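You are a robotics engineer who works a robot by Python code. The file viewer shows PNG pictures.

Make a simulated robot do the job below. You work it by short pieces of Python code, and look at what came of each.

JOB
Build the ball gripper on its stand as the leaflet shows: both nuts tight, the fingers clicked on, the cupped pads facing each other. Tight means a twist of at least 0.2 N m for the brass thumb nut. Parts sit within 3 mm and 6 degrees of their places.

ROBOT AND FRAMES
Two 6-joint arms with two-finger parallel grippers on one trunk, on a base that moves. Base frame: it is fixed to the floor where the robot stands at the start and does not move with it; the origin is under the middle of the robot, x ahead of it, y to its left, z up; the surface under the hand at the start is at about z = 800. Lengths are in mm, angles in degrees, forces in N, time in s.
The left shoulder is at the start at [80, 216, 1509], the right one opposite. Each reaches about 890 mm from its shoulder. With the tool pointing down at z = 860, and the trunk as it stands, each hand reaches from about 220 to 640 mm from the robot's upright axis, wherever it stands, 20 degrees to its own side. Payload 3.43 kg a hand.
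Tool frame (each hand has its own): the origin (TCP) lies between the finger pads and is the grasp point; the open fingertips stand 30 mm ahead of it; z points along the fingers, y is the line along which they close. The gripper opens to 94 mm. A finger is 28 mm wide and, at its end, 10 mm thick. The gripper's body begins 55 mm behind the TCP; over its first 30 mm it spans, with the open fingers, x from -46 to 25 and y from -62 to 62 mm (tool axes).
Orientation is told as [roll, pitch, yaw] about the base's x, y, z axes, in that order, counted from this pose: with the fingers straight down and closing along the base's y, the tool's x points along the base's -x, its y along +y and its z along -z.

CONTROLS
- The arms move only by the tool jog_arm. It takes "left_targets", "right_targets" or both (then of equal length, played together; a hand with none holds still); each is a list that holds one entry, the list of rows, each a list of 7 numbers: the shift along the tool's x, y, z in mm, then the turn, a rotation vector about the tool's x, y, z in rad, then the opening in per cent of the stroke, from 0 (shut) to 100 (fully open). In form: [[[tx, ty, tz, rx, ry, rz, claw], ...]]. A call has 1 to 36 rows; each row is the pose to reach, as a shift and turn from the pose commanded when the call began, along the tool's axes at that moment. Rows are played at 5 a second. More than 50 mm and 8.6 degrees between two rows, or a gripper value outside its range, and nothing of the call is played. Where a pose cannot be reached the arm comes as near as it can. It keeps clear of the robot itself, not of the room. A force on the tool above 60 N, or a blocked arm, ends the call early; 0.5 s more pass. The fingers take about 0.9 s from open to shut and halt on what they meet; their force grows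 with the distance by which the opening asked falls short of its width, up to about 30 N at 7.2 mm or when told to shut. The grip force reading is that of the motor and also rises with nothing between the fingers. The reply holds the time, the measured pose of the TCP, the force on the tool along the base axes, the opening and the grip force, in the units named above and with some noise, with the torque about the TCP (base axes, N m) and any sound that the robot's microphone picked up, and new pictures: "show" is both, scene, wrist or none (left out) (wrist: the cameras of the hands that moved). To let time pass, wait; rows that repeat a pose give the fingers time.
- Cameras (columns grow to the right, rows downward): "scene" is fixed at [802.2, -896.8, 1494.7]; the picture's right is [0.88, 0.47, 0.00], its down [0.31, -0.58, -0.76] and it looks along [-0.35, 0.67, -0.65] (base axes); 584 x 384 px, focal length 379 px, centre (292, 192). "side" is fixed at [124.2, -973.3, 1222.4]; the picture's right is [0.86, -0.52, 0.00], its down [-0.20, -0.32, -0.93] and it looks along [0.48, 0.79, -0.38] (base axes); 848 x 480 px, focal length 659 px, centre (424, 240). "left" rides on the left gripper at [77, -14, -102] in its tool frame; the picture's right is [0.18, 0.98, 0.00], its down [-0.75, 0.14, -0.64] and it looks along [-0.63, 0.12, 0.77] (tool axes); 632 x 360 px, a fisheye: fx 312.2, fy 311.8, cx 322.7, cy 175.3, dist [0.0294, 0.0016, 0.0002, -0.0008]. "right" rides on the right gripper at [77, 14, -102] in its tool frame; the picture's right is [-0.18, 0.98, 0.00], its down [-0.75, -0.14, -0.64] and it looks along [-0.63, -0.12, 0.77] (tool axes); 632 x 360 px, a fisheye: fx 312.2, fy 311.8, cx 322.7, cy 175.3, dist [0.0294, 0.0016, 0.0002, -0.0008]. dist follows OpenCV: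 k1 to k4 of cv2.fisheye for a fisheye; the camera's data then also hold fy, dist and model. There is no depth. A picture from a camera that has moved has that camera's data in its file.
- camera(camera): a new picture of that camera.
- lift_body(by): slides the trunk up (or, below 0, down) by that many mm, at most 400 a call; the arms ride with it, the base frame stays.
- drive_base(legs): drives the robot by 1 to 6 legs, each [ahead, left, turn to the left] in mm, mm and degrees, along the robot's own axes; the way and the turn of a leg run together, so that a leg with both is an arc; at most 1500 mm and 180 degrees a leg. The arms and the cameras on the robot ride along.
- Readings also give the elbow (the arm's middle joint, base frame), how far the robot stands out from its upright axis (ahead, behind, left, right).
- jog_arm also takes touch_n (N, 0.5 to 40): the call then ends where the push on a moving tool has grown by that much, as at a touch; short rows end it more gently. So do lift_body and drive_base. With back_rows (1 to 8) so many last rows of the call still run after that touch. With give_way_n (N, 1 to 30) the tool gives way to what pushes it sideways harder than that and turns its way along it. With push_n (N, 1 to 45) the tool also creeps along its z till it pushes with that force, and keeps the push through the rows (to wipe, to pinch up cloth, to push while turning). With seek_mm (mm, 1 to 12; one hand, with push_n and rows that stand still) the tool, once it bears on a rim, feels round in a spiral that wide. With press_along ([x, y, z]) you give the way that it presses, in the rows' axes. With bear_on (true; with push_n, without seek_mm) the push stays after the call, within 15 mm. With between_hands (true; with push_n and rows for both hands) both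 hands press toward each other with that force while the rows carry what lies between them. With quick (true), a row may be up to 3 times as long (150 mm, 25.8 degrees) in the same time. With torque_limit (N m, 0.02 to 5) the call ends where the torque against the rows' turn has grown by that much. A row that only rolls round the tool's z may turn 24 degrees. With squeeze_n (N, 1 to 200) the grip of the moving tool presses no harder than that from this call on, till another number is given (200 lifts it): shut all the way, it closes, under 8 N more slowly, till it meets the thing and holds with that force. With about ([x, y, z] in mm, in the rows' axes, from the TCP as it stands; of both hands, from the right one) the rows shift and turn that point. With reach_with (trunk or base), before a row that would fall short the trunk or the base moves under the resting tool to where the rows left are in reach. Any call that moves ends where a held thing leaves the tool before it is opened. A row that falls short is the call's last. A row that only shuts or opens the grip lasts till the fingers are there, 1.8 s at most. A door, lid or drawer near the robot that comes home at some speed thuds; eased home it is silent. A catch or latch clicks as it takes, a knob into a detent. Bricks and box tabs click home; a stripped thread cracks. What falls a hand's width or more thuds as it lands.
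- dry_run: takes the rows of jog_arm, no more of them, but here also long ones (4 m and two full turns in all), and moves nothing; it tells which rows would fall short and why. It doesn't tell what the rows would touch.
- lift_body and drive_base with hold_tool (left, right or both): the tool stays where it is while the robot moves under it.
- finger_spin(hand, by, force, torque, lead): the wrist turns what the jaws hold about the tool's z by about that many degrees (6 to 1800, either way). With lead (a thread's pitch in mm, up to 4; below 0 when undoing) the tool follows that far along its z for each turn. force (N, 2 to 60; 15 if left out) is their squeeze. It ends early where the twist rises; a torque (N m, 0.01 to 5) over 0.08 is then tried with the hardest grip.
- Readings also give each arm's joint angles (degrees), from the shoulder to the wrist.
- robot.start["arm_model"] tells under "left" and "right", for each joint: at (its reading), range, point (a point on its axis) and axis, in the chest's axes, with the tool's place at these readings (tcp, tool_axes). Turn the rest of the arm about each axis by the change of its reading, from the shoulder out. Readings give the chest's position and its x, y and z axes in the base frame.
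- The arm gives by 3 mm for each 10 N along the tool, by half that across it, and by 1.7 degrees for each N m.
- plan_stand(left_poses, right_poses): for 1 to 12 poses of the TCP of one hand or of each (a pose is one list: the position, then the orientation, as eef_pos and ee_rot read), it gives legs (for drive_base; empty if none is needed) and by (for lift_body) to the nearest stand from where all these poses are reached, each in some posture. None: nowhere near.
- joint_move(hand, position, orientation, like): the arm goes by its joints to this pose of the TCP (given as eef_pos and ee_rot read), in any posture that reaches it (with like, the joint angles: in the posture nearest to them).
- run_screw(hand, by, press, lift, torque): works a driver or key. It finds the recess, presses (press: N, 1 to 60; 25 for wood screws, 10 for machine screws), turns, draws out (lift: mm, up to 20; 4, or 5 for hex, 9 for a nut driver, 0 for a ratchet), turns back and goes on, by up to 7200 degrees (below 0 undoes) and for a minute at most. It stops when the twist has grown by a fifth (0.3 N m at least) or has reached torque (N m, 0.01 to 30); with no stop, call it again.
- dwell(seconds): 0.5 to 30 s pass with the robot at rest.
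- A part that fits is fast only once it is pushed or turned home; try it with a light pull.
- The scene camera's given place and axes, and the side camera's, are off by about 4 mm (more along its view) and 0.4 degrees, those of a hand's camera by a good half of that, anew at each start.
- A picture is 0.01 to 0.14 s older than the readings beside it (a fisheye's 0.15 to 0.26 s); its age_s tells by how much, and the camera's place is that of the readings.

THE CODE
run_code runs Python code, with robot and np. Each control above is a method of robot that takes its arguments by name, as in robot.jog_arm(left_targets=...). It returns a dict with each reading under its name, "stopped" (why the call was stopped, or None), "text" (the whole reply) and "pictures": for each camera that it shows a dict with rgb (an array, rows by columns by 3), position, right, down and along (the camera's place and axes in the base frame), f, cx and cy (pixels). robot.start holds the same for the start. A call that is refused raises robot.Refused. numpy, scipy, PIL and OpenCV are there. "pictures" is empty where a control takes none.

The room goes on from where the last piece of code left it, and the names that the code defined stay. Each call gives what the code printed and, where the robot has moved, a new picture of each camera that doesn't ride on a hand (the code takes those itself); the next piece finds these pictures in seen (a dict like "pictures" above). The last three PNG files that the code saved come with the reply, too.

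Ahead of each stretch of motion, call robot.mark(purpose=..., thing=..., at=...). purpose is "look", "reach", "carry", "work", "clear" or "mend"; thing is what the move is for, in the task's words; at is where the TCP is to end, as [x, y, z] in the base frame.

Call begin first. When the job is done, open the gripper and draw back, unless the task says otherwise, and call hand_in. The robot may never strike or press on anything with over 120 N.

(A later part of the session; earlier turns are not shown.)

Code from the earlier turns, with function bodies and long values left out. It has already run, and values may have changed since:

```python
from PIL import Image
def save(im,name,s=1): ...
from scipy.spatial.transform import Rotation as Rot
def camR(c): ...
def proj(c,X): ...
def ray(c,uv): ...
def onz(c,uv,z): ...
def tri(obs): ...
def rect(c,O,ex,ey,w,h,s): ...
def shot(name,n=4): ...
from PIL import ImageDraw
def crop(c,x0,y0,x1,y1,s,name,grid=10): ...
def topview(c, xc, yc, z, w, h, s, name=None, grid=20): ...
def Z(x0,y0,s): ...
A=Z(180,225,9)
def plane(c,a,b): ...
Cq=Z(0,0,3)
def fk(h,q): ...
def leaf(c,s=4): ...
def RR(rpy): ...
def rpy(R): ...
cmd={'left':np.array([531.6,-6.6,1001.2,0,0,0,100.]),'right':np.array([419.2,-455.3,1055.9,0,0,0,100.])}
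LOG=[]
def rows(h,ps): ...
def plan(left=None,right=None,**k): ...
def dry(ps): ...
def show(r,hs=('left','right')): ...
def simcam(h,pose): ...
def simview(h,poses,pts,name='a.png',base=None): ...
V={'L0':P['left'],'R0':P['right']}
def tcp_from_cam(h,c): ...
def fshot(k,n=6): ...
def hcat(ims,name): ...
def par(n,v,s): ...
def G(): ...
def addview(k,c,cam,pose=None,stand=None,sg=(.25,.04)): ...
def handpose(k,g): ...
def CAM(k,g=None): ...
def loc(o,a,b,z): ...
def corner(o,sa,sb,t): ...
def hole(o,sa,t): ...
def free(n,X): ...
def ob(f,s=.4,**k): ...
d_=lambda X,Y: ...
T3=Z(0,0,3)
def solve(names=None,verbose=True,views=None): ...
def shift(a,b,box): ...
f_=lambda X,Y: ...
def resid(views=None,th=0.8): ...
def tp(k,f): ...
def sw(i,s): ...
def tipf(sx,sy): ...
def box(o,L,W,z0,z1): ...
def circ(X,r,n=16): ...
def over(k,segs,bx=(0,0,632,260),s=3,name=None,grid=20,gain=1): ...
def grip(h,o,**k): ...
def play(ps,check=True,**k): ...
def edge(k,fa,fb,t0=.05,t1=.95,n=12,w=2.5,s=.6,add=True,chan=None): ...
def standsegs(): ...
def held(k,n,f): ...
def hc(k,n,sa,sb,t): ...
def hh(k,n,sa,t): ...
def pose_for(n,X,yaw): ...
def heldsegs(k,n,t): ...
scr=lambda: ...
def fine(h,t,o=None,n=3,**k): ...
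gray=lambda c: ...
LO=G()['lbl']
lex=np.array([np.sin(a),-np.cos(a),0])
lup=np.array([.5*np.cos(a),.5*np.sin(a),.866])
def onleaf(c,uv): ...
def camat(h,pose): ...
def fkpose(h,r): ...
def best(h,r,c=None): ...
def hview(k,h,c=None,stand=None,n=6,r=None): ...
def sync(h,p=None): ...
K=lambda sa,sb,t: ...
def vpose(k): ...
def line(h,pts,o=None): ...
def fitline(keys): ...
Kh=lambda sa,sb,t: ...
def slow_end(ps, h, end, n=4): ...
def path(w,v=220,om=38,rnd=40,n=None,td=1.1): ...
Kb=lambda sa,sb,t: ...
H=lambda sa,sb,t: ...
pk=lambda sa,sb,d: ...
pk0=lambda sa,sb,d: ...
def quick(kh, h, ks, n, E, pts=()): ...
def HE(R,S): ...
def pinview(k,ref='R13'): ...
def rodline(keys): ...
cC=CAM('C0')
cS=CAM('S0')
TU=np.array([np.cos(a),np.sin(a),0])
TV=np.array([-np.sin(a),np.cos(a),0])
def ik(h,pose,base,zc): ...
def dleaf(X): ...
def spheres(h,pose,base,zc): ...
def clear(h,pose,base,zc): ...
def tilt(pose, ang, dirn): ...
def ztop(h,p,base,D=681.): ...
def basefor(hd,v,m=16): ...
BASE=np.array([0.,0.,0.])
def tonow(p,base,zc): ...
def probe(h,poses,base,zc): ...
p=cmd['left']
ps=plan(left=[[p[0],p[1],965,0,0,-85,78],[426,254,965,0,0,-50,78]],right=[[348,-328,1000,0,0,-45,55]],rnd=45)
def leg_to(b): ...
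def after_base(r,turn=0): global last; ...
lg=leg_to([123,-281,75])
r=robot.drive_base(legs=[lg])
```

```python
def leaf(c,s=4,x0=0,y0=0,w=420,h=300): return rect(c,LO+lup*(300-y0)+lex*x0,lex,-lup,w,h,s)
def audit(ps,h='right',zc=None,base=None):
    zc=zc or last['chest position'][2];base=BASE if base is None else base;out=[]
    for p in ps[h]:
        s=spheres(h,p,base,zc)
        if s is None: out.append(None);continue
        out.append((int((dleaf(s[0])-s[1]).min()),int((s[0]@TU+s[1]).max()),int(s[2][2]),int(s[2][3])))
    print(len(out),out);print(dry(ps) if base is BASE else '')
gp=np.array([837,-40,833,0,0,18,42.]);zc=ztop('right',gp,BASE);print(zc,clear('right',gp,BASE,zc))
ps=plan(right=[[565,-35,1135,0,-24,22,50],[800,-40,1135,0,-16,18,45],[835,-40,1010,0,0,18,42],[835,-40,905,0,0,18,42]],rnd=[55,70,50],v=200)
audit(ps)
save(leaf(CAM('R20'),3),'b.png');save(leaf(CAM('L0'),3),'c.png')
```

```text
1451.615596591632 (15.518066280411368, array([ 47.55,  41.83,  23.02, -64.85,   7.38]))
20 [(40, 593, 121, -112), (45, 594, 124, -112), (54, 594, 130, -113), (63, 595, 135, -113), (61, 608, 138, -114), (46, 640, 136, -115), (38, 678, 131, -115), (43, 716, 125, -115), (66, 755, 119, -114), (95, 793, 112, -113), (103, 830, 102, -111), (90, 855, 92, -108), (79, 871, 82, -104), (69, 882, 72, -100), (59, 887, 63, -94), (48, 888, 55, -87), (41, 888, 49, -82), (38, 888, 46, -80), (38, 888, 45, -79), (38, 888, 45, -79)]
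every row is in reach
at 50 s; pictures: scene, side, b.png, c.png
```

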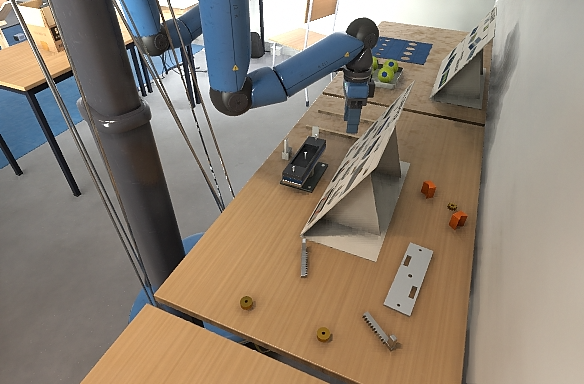

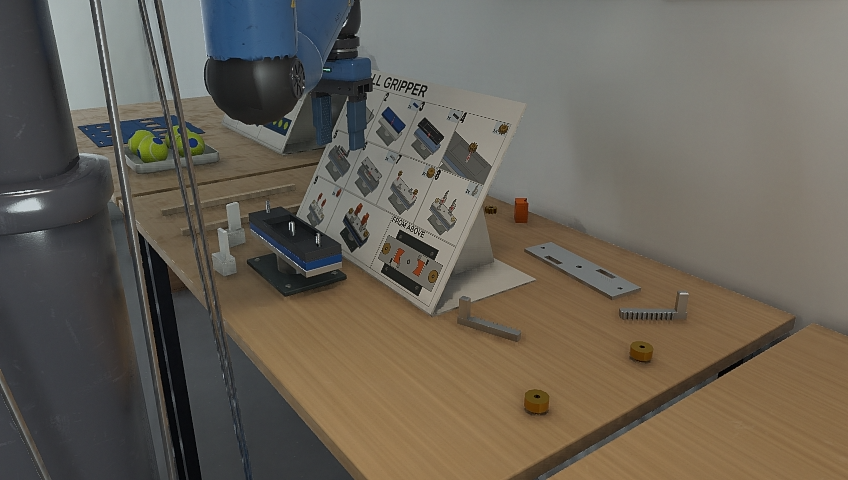

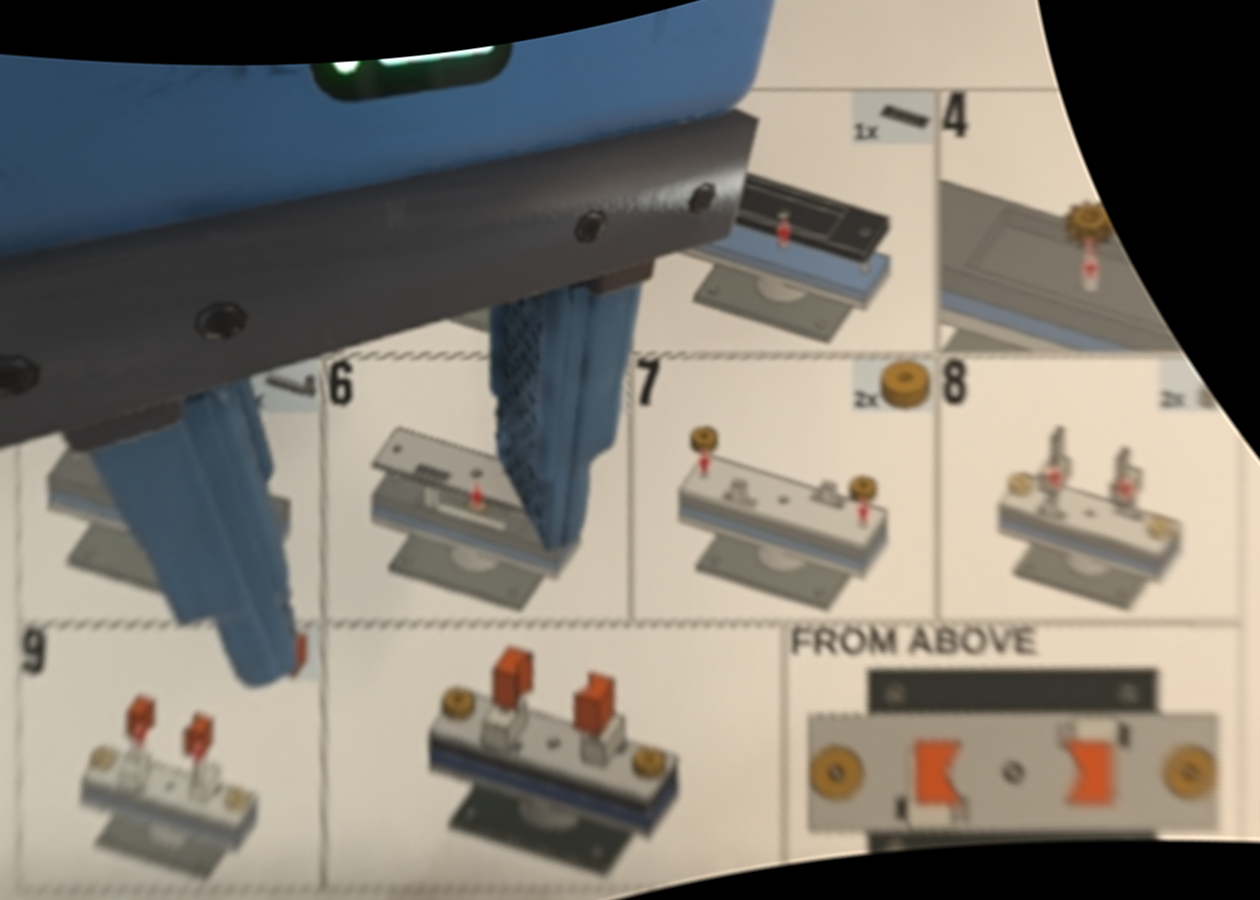

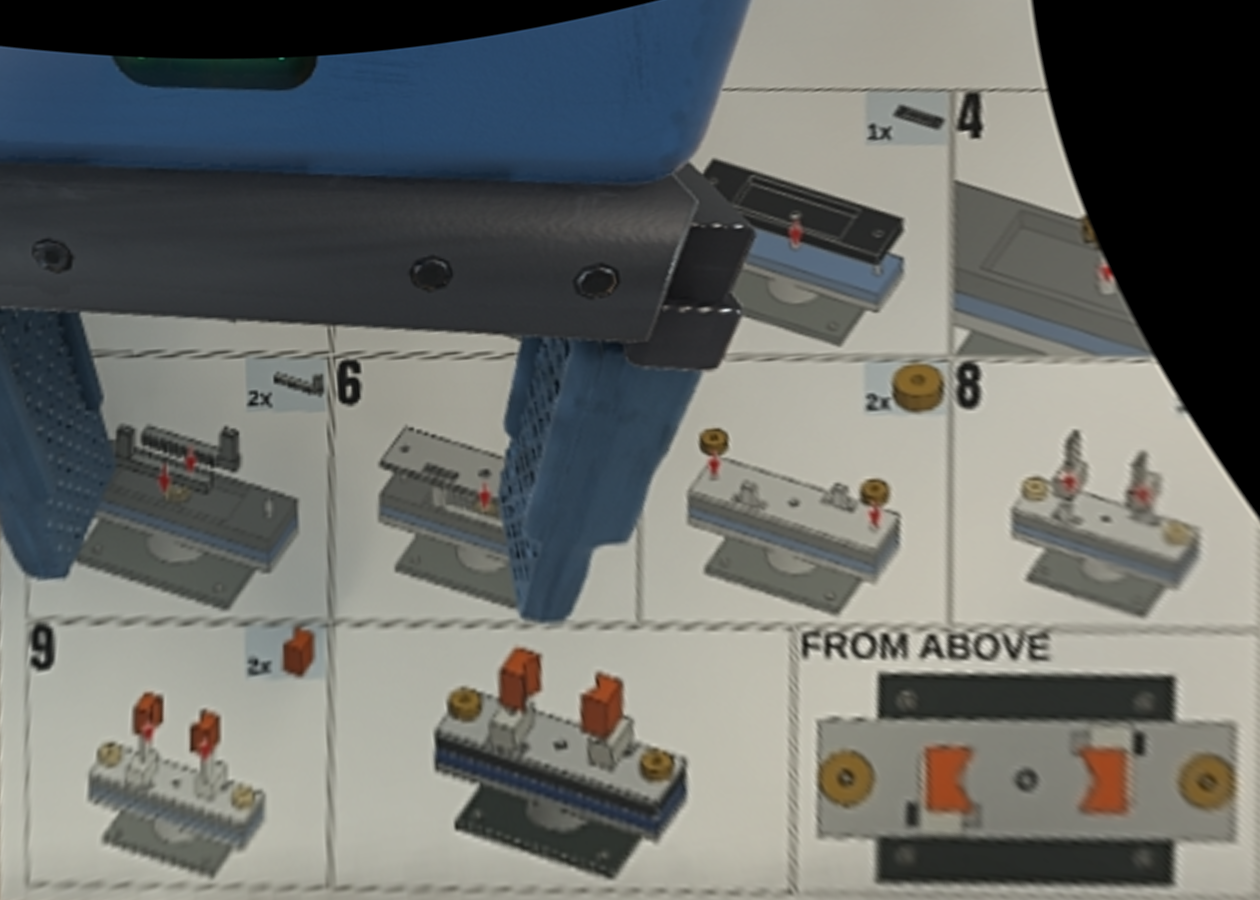

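```python
robot.mark(purpose='reach',thing='brass pinion',at=[837,-40,833])
ps=plan(right=[[565,-35,1135,0,-25,22,50],[795,-40,1135,0,-17,18,45],[822,-42,1010,0,0,16,42],[822,-42,915,0,0,16,42]],rnd=[55,70,50],v=190)
audit(ps);r=play(ps)
hview('R21','right');addview('C21',fshot('scene'),'scene');addview('S21',fshot('side'),'side')
over('R21',circ([837,-40,811],12),name='a.png')
topview(CAM('R21'),830,-50,811,200,170,7,'b.png',20)
```

```text
20 [(40, 593, 121, -112), (45, 594, 124, -112), (54, 594, 130, -112), (63, 594, 135, -113), (62, 604, 138, -113), (48, 633, 137, -114), (38, 670, 132, -114), (41, 707, 127, -114), (60, 744, 121, -114), (87, 782, 114, -113), (107, 818, 105, -111), (94, 843, 96, -108), (80, 857, 86, -106), (65, 867, 77, -102), (52, 872, 68, -96), (45, 873, 62, -91), (36, 873, 57, -86), (33, 873, 54, -84), (32, 873, 53, -84), (32, 873, 53, -84)]
every row is in reach
t 54.4 stopped: None {"right joints allow a turn about the tool's z of": [160.0, -180.0]}
  right [823.2, -42.3, 916.3] [0.0, 0.1, 15.9] F [0.6, -0.6, 0.1] T [0.02, 0.01, 0.01] w 39.8 g 0.1
R21 [822.93 -42.13 917.28   0.01  -0.01  15.93] cmd [822. -42. 915.   0.   0.  16.  42.]
at 54 s; pictures: scene, side, a.png, b.png
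```

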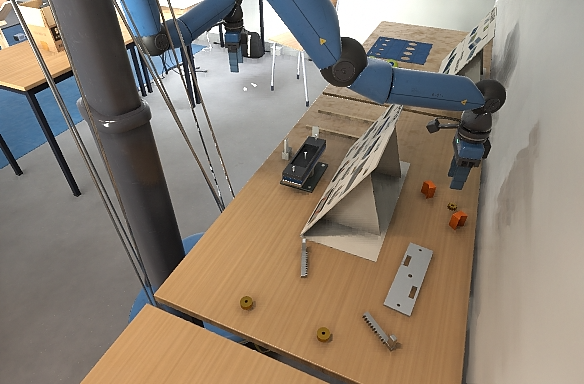

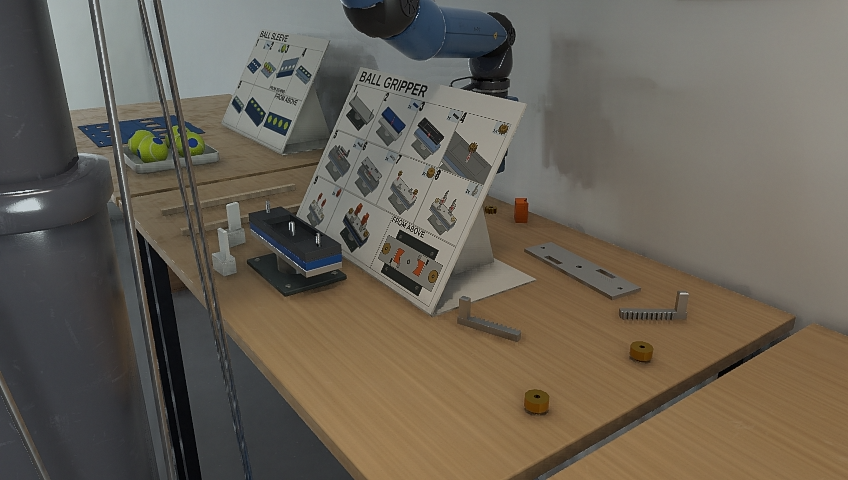

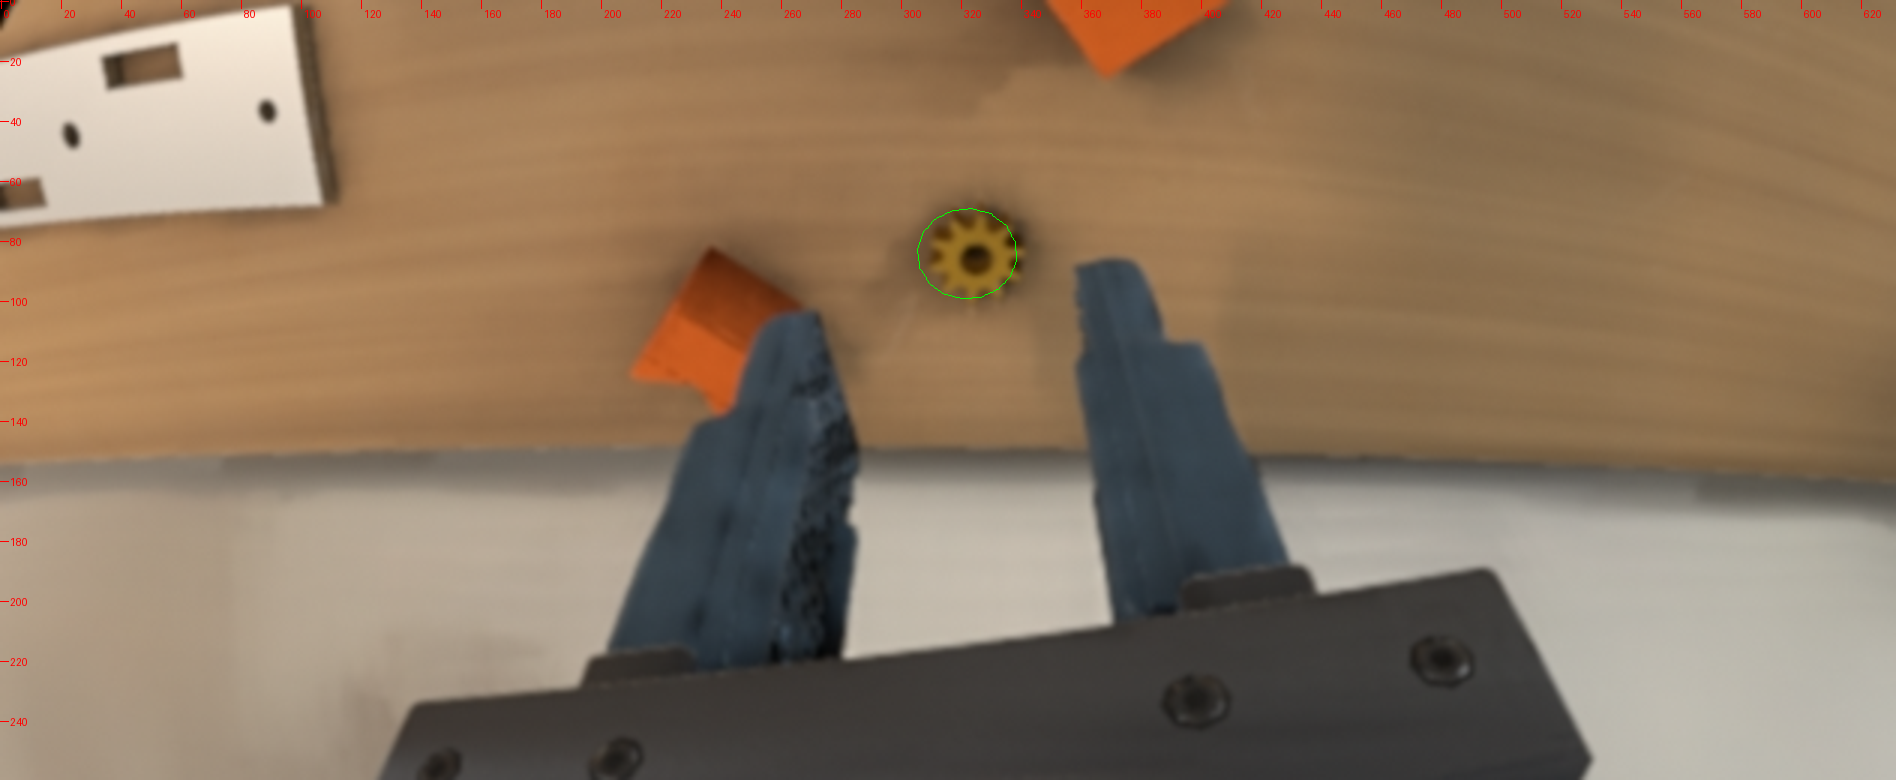

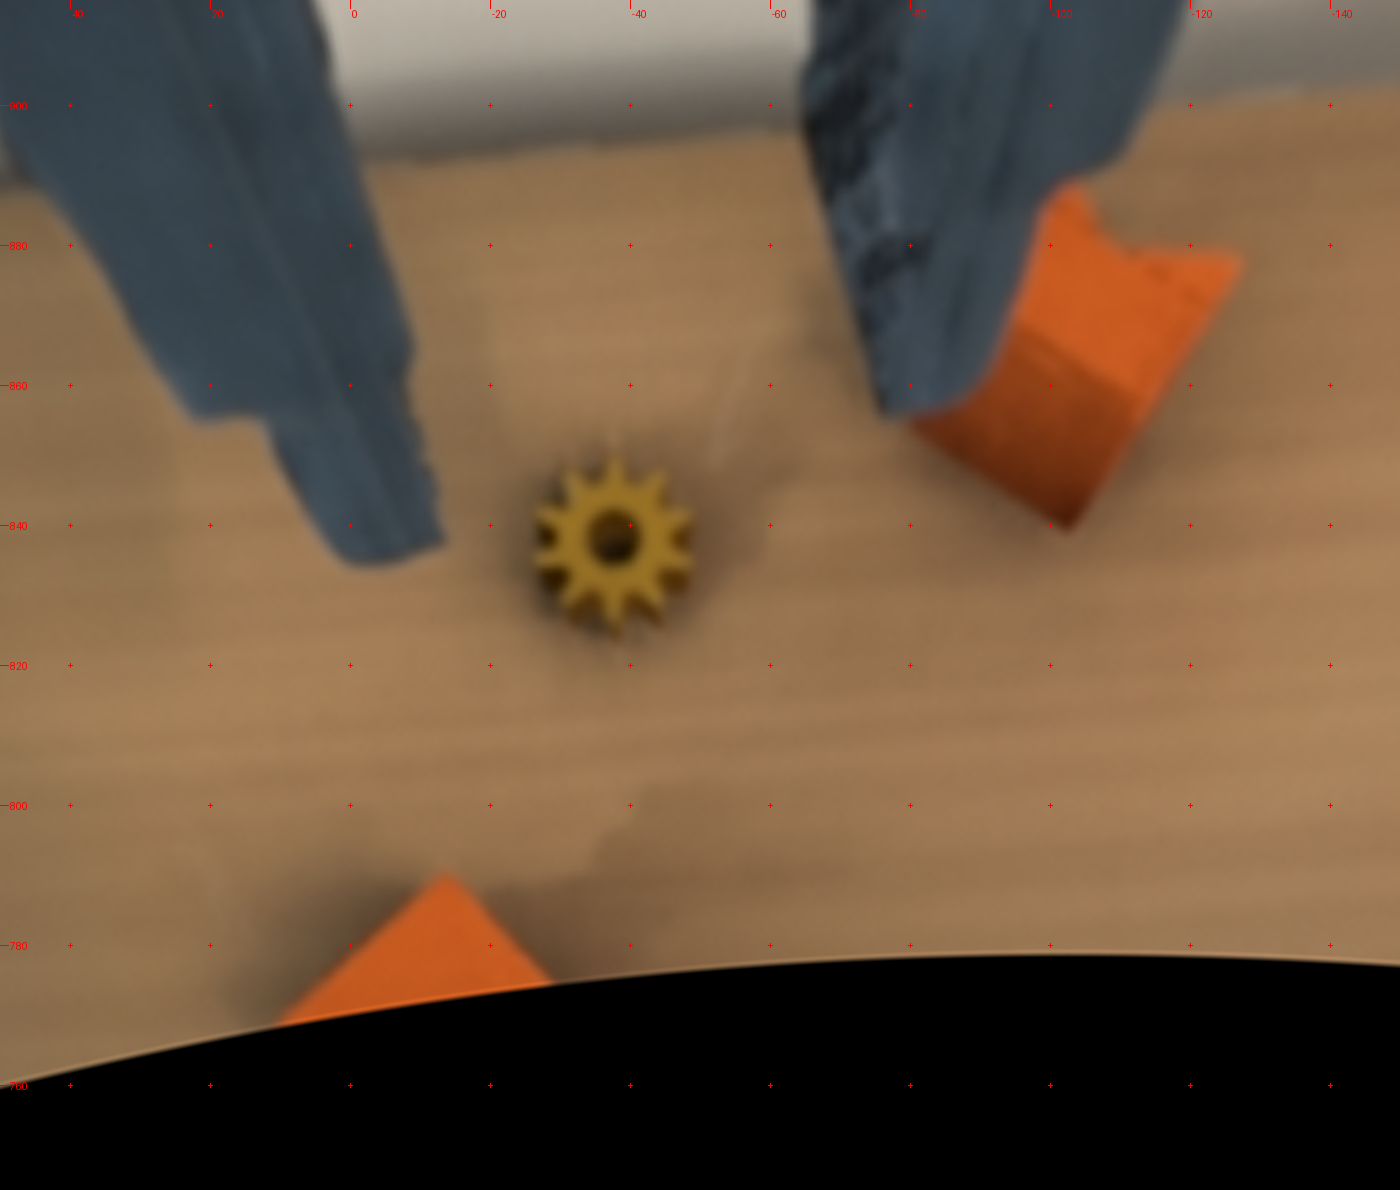

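```python
sync('right')
gp=np.array([838.3,-37.6,832.5,0,0,0.5,40.]);zc=ztop('right',gp,BASE,680.3);print(zc,clear('right',gp,BASE,zc));dz=last['chest position'][2]-zc;print(dz)
ps=plan(right=[gp+[0,0,dz+12,0,0,0,0],gp+[0,0,dz,0,0,0,0]],v=50,rnd=15);audit(ps);r=play(ps)
hview('R22','right');print(r['right_joint angles'],r['chest position'])
hcat([topview(CAM('R22'),838,-38,810.5,90,90,9,None,10),crop(fshot('scene'),330,50,520,240,4,None,20)],'b.png')
```

```text
1447.0531157755574 (12.708851958294922, array([ 47.38,  41.65,  24.23, -65.88,  25.05]))
37.34688422444265
10 [(33, 874, 53, -84), (33, 874, 51, -82), (33, 875, 47, -80), (34, 876, 42, -77), (37, 879, 37, -73), (40, 883, 31, -70), (43, 884, 27, -67), (45, 884, 24, -66), (46, 884, 24, -65), (46, 884, 24, -65)]
every row is in reach
t 56.6 stopped: None {"right joints allow a turn about the tool's z of": [140.0, -190.0]}
  right [836.5, -39.1, 868.0] [0.0, -0.1, 0.5] F [-0.9, 0.8, -0.2] T [0.01, 0.0, 0.0] w 36.4 g 0.0
R22 [836.7  -39.43 868.62   0.03  -0.09   0.41] cmd [838.3  -37.6  869.85   0.     0.     0.5   40.  ]
[47.6, 41.0, 0.0, 25.3, 0.0, -66.2, 24.9] [116.9, -283.9, 1484.4]
at 57 s; pictures: scene, side, b.png
```

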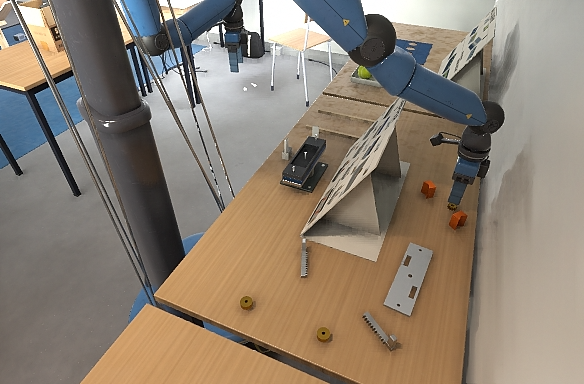

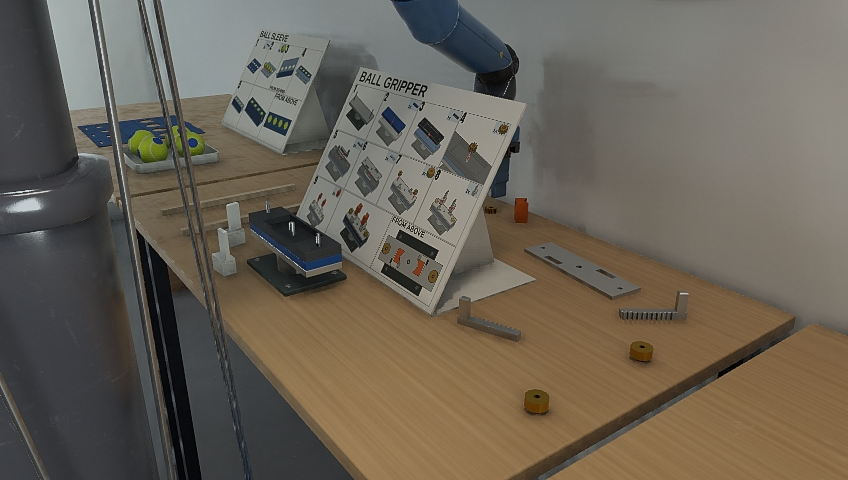

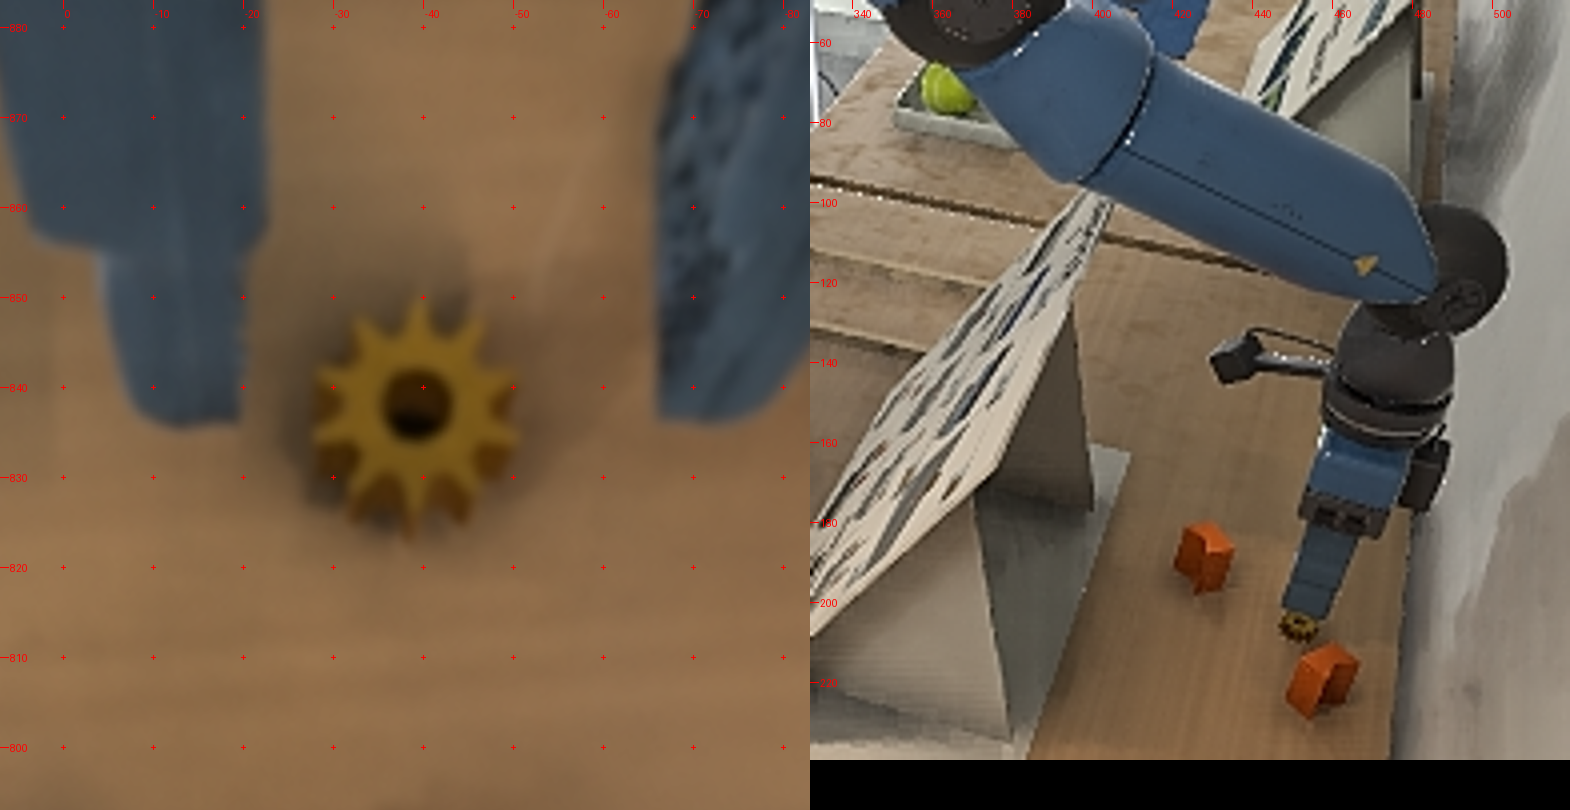

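```python
r=robot.lift_body(by=-35.8,touch_n=5);after_base(r)
hview('R23','right')
hcat([topview(CAM('R23'),838,-38,810.5,90,90,9,None,10),crop(fshot('scene'),330,50,520,240,4,None,20)],'b.png')
```

```text
t 59.5 stopped: None {}
  left [1.0, 197.0, 930.2] [0.3, 0.2, 22.8] F [0.8, -0.7, -0.1] T [0.01, -0.02, -0.01] w 73.8 g 0.0
  right [837.0, -37.4, 832.8] [0.0, -0.1, 0.5] F [0.3, -0.2, 0.4] T [-0.03, 0.01, 0.01] w 36.4 g 0.1
[ 117.3  -283.4    72.87] 94.19378728811917 -291.89446797827554 [119.3, -280.0, 73.0] [117.3, -283.4, 1448.9] {'left': array([  1.23, 197.04, 930.49,   0.34,   0.17,  22.83,  78.  ]), 'right': array([837.21, -37.96, 833.08,   0.07,  -0.12,   0.39,  40.  ])}
R23 [837.21 -37.96 833.08   0.07  -0.12   0.39] cmd [837.21 -37.96 833.08   0.07  -0.12   0.39  40.  ]
at 59 s; pictures: scene, side, b.png
```

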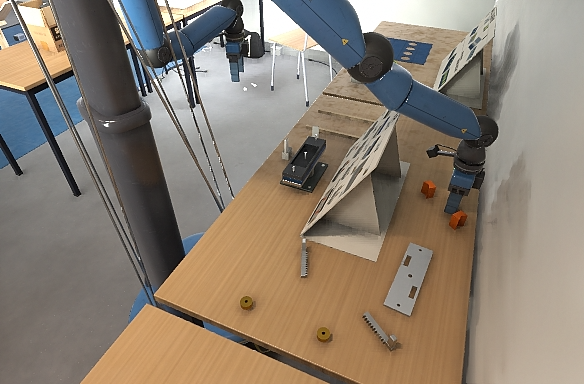

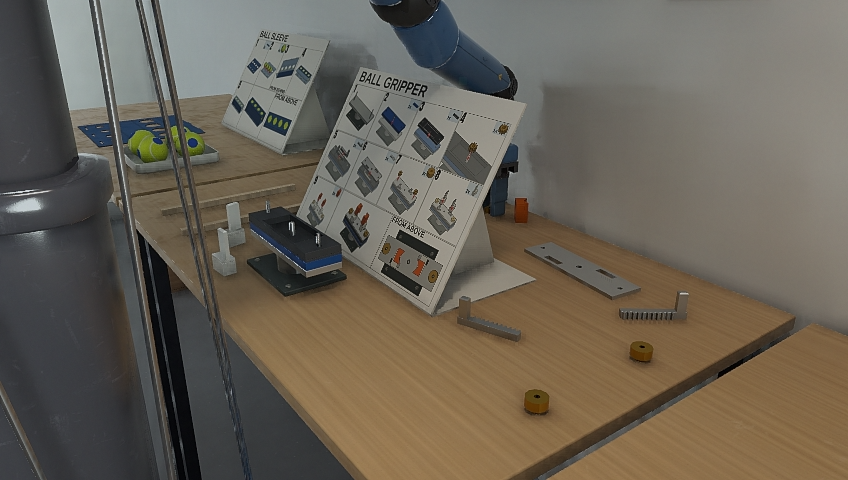

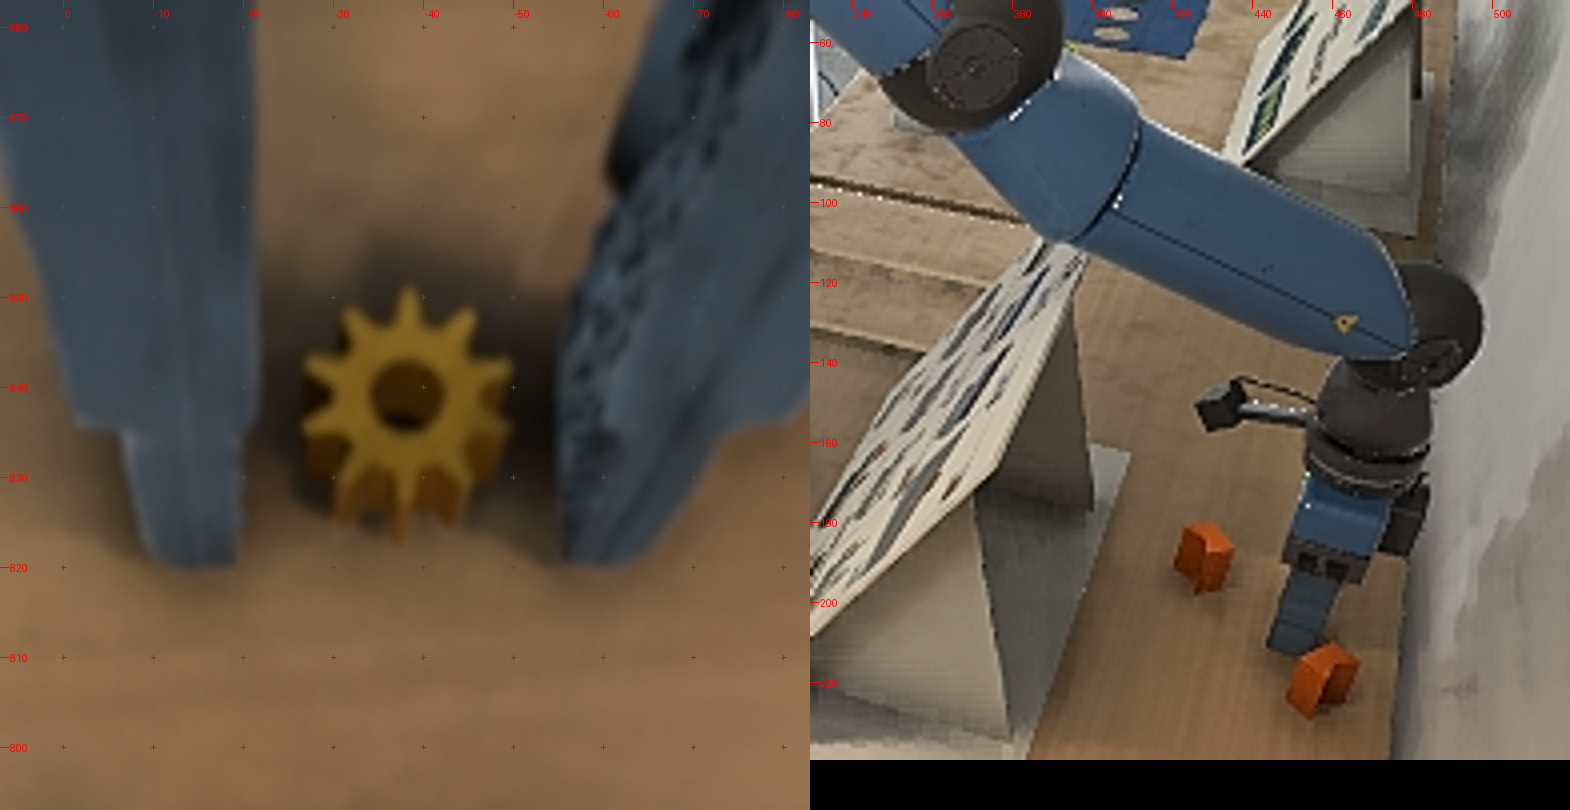

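```python
r=grip('right',0,check=False)
hview('R24','right')
def orect(k,o,z,a0,a1,b0,b1,s,gain=1,grid=10):
    # view from above in a part's frame o=(x,y,yaw): a runs right, b up
    t=np.radians(o[2]);c=CAM(k) if isinstance(k,str) else k
    im=rect(c,loc(o,a0,b1,z),[np.cos(t),np.sin(t),0],[np.sin(t),-np.cos(t),0],a1-a0,b1-b0,s)
    im=Image.fromarray(np.clip(im*float(gain),0,255).astype(np.uint8));d=ImageDraw.Draw(im)
    for a_ in np.arange(np.ceil(a0/grid)*grid,a1,grid):
        d.text(((a_-a0)*s+2,2),'%d'%a_,fill=(255,0,0))
        for b_ in np.arange(np.ceil(b0/grid)*grid,b1,grid):
            X,Y=(a_-a0)*s,(b1-b_)*s;d.line([(X-2,Y),(X+2,Y)],fill=(255,0,0));d.line([(X,Y-2),(X,Y+2)],fill=(255,0,0))
    for b_ in np.arange(np.ceil(b0/grid)*grid,b1,grid): d.text((2,(b1-b_)*s-5),'%d'%b_,fill=(255,0,0))
    return im
def vcat(ims,name):
    o=Image.new('RGB',(max(i.width for i in ims),sum(i.height for i in ims)));y=0
    for i in ims:o.paste(i,(0,y));y+=i.height
    if name:o.save(name)
    return o
rk1=[555.1,-361.5,-64.5];rk2=[806.3,-494.9,147]
vcat([orect(k,rk1,811,-15,90,-12,14,12) for k in ('R0','R3','R5','C0')],'a.png')
vcat([orect(k,rk2,811,-15,90,-12,20,12,1.4) for k in ('S0','C0')]+[crop(V['S0'],610,285,700,330,14,None)],'c.png')
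topview(CAM('R24'),838,-38,810.5,70,70,10,'b.png',10)
```

```text
t 60.5 stopped: None {'left_mean force': [-0.12, 0.01, 0.0], 'right_mean force': [0.11, -0.01, 0.09], "right joints allow a turn about the tool's z of": [140.0, -190.0]}
  right [836.5, -37.7, 833.0] [-0.1, -0.1, 0.5] F [0.1, 0.1, -0.8] T [0.01, 0.01, 0.0] w 21.7 g 29.9
R24 [836.27 -38.41 832.87   0.02  -0.08   0.39] cmd [837.21 -37.96 833.08   0.07  -0.12   0.39   0.  ]
at 60 s; pictures: scene, side, a.png, c.png, b.png
```

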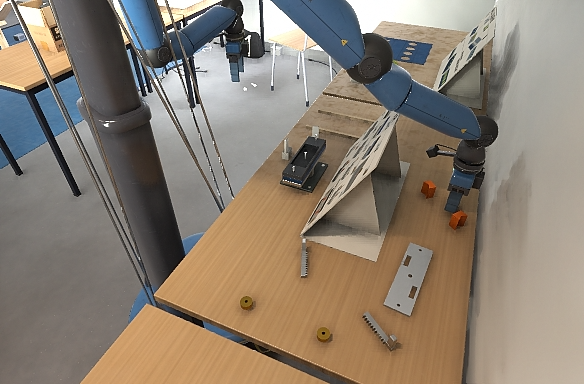

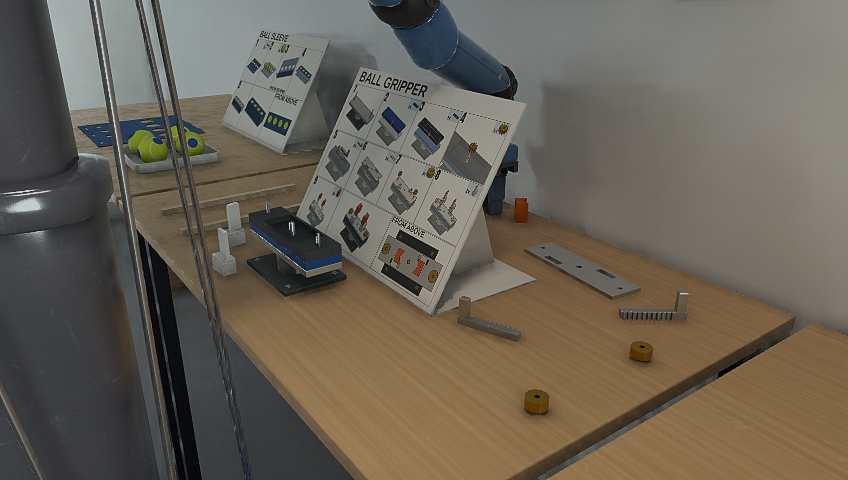

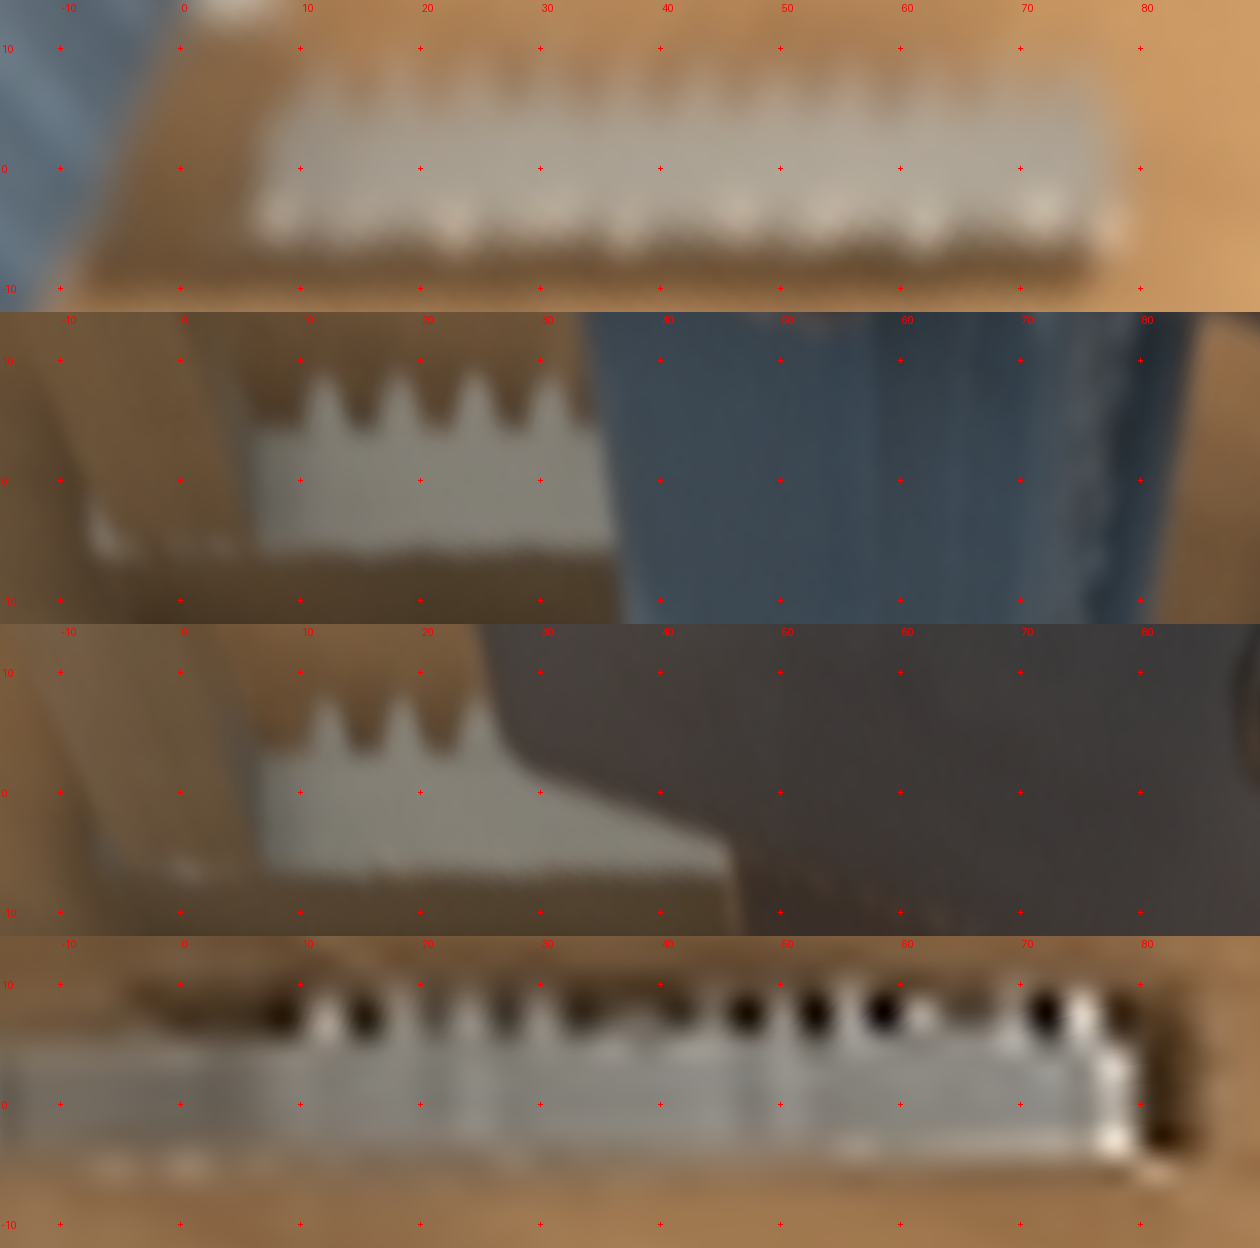

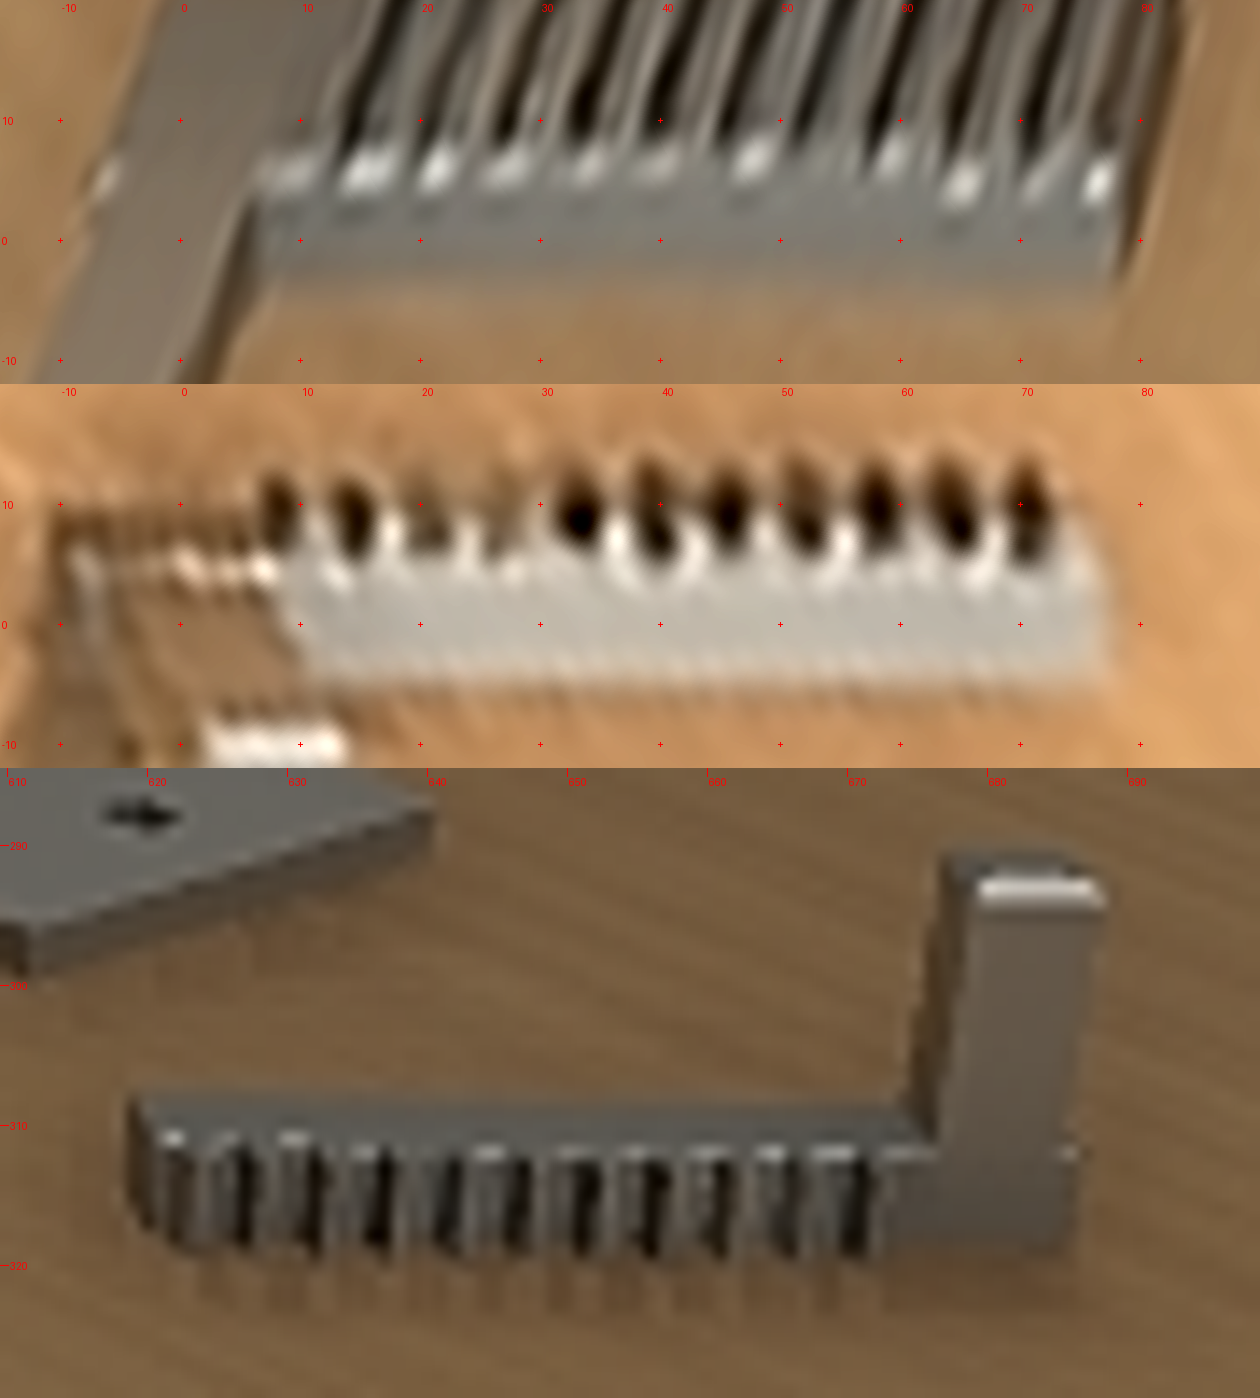

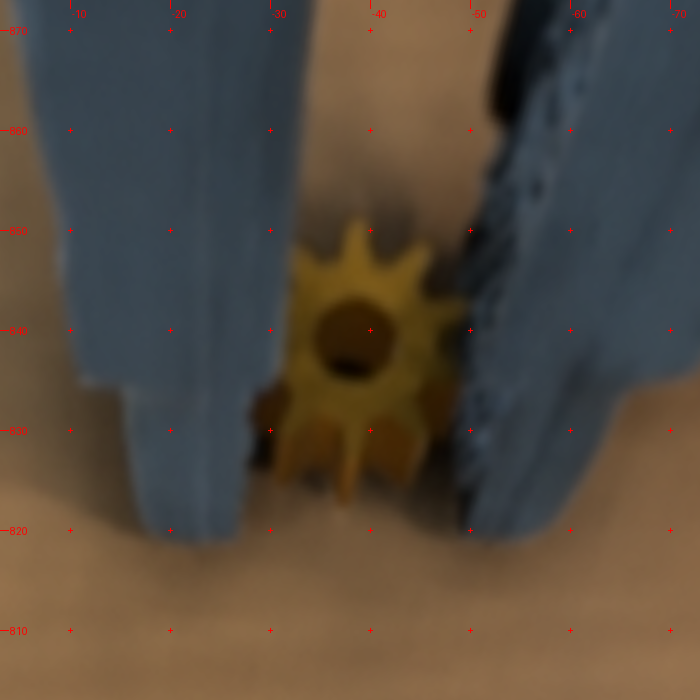

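```python
robot.mark(purpose='carry',thing='brass pinion',at=[424,-97.6,892])
r=robot.lift_body(by=35);after_base(r)
ps=plan(right=[[826,-40,1010,0,0,4,0],[795,-40,1135,0,-19,10,0],[555,-35,1135,0,-27,14,0],[505,-45,1040,0,-8,6,0],[475,-50,985,0,0,5,0]],rnd=[50,70,55,30],v=190)
audit(ps)
B2=np.array([128,-280,25.])
for h,p in (('right',[427,-97,930,0,0,95]),('right',[445,-135,900,0,0,-85]),('right',[420,-12,930,0,0,0]),('right',[797,-347,832,0,0,89]),('right',[797,-347,832,0,0,-91]),('right',[518,-549,832,0,0,0]),('right',[806,-495,845,0,0,-33]),('right',[555,-361,845,0,0,115]),('right',[555,-361,845,0,0,-65])):
    print(h,p,clear(h,p,B2,1478),probe(h,[p],B2,1478))
```

```text
t 61.5 stopped: None {}
  left [0.8, 197.6, 964.7] [0.3, 0.2, 22.8] F [-0.5, 0.4, -0.5] T [-0.01, -0.02, 0.0] w 73.8 g 0.0
  right [837.9, -37.1, 866.1] [-0.1, -0.1, 0.5] F [0.6, 1.3, 0.7] T [0.0, -0.02, 0.03] w 21.7 g 30.5
[ 117.4  -283.6    72.87] 94.27742539109903 -292.10184364639974 [119.3, -280.0, 73.0] [117.4, -283.6, 1482.7] {'left': array([  1.06, 196.7 , 964.02,   0.3 ,   0.17,  22.81,  78.  ]), 'right': array([837.04, -38.1 , 866.92,   0.03,  -0.1 ,   0.42,   0.  ])}
22 [(40, 882, 27, -67), (35, 880, 38, -74), (40, 877, 51, -84), (52, 873, 61, -92), (63, 867, 70, -99), (73, 856, 80, -103), (87, 843, 91, -107), (102, 822, 101, -109), (104, 789, 111, -111), (76, 750, 119, -112), (50, 711, 125, -113), (38, 673, 131, -113), (48, 634, 136, -114), (69, 597, 139, -114), (87, 568, 139, -115), (91, 553, 135, -115), (92, 541, 131, -114), (93, 530, 128, -112), (93, 522, 125, -110), (94, 518, 124, -109), (94, 517, 123, -108), (94, 517, 123, -108)]
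every row is in reach
right [427, -97, 930, 0, 0, 95] (86.23370388531828, array([-43.53,   2.26,  97.52, -99.78, -26.47])) every row is in reach
right [445, -135, 900, 0, 0, -85] (58.562361973567945, array([-38.4 ,  -2.12,  97.04, -94.92, 148.4 ])) every row is in reach
right [420, -12, 930, 0, 0, 0] (110.43635520438212, array([-48.34,  14.9 ,  81.31, -96.2 ,  73.34])) every row is in reach
right [797, -347, 832, 0, 0, 89] (15.69271413192925, array([ 14.38,  36.27,  28.07, -64.34, -78.38])) every row is in reach
right [797, -347, 832, 0, 0, -91] (15.69271413192925, array([ 14.38,  36.27,  28.07, -64.34, 101.62])) every row is in reach
right [518, -549, 832, 0, 0, 0] (161.39151078626324, array([ 50.32, -15.06,  96.92, -81.86, -25.32])) right hand would fall short: row 1 (row 1: the arm would meet the robot's body; short by 12.0 mm and 2.0 degrees; no clear posture reaches the last pose from here; it doe
right [806, -495, 845, 0, 0, -33] (128.12648889427908, array([ 30.9 ,  34.32,  34.41, -68.72,  27.1 ])) every row is in reach
right [555, -361, 845, 0, 0, 115] (-9.921670933516959, array([  7.96, -11.68,  96.45, -84.77, -97.96])) every row is in reach
right [555, -361, 845, 0, 0, -65] (-10.070095319967853, array([  7.96, -11.68,  96.45, -84.77,  82.04])) every row is in reach
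at 62 s; pictures: scene, side
```

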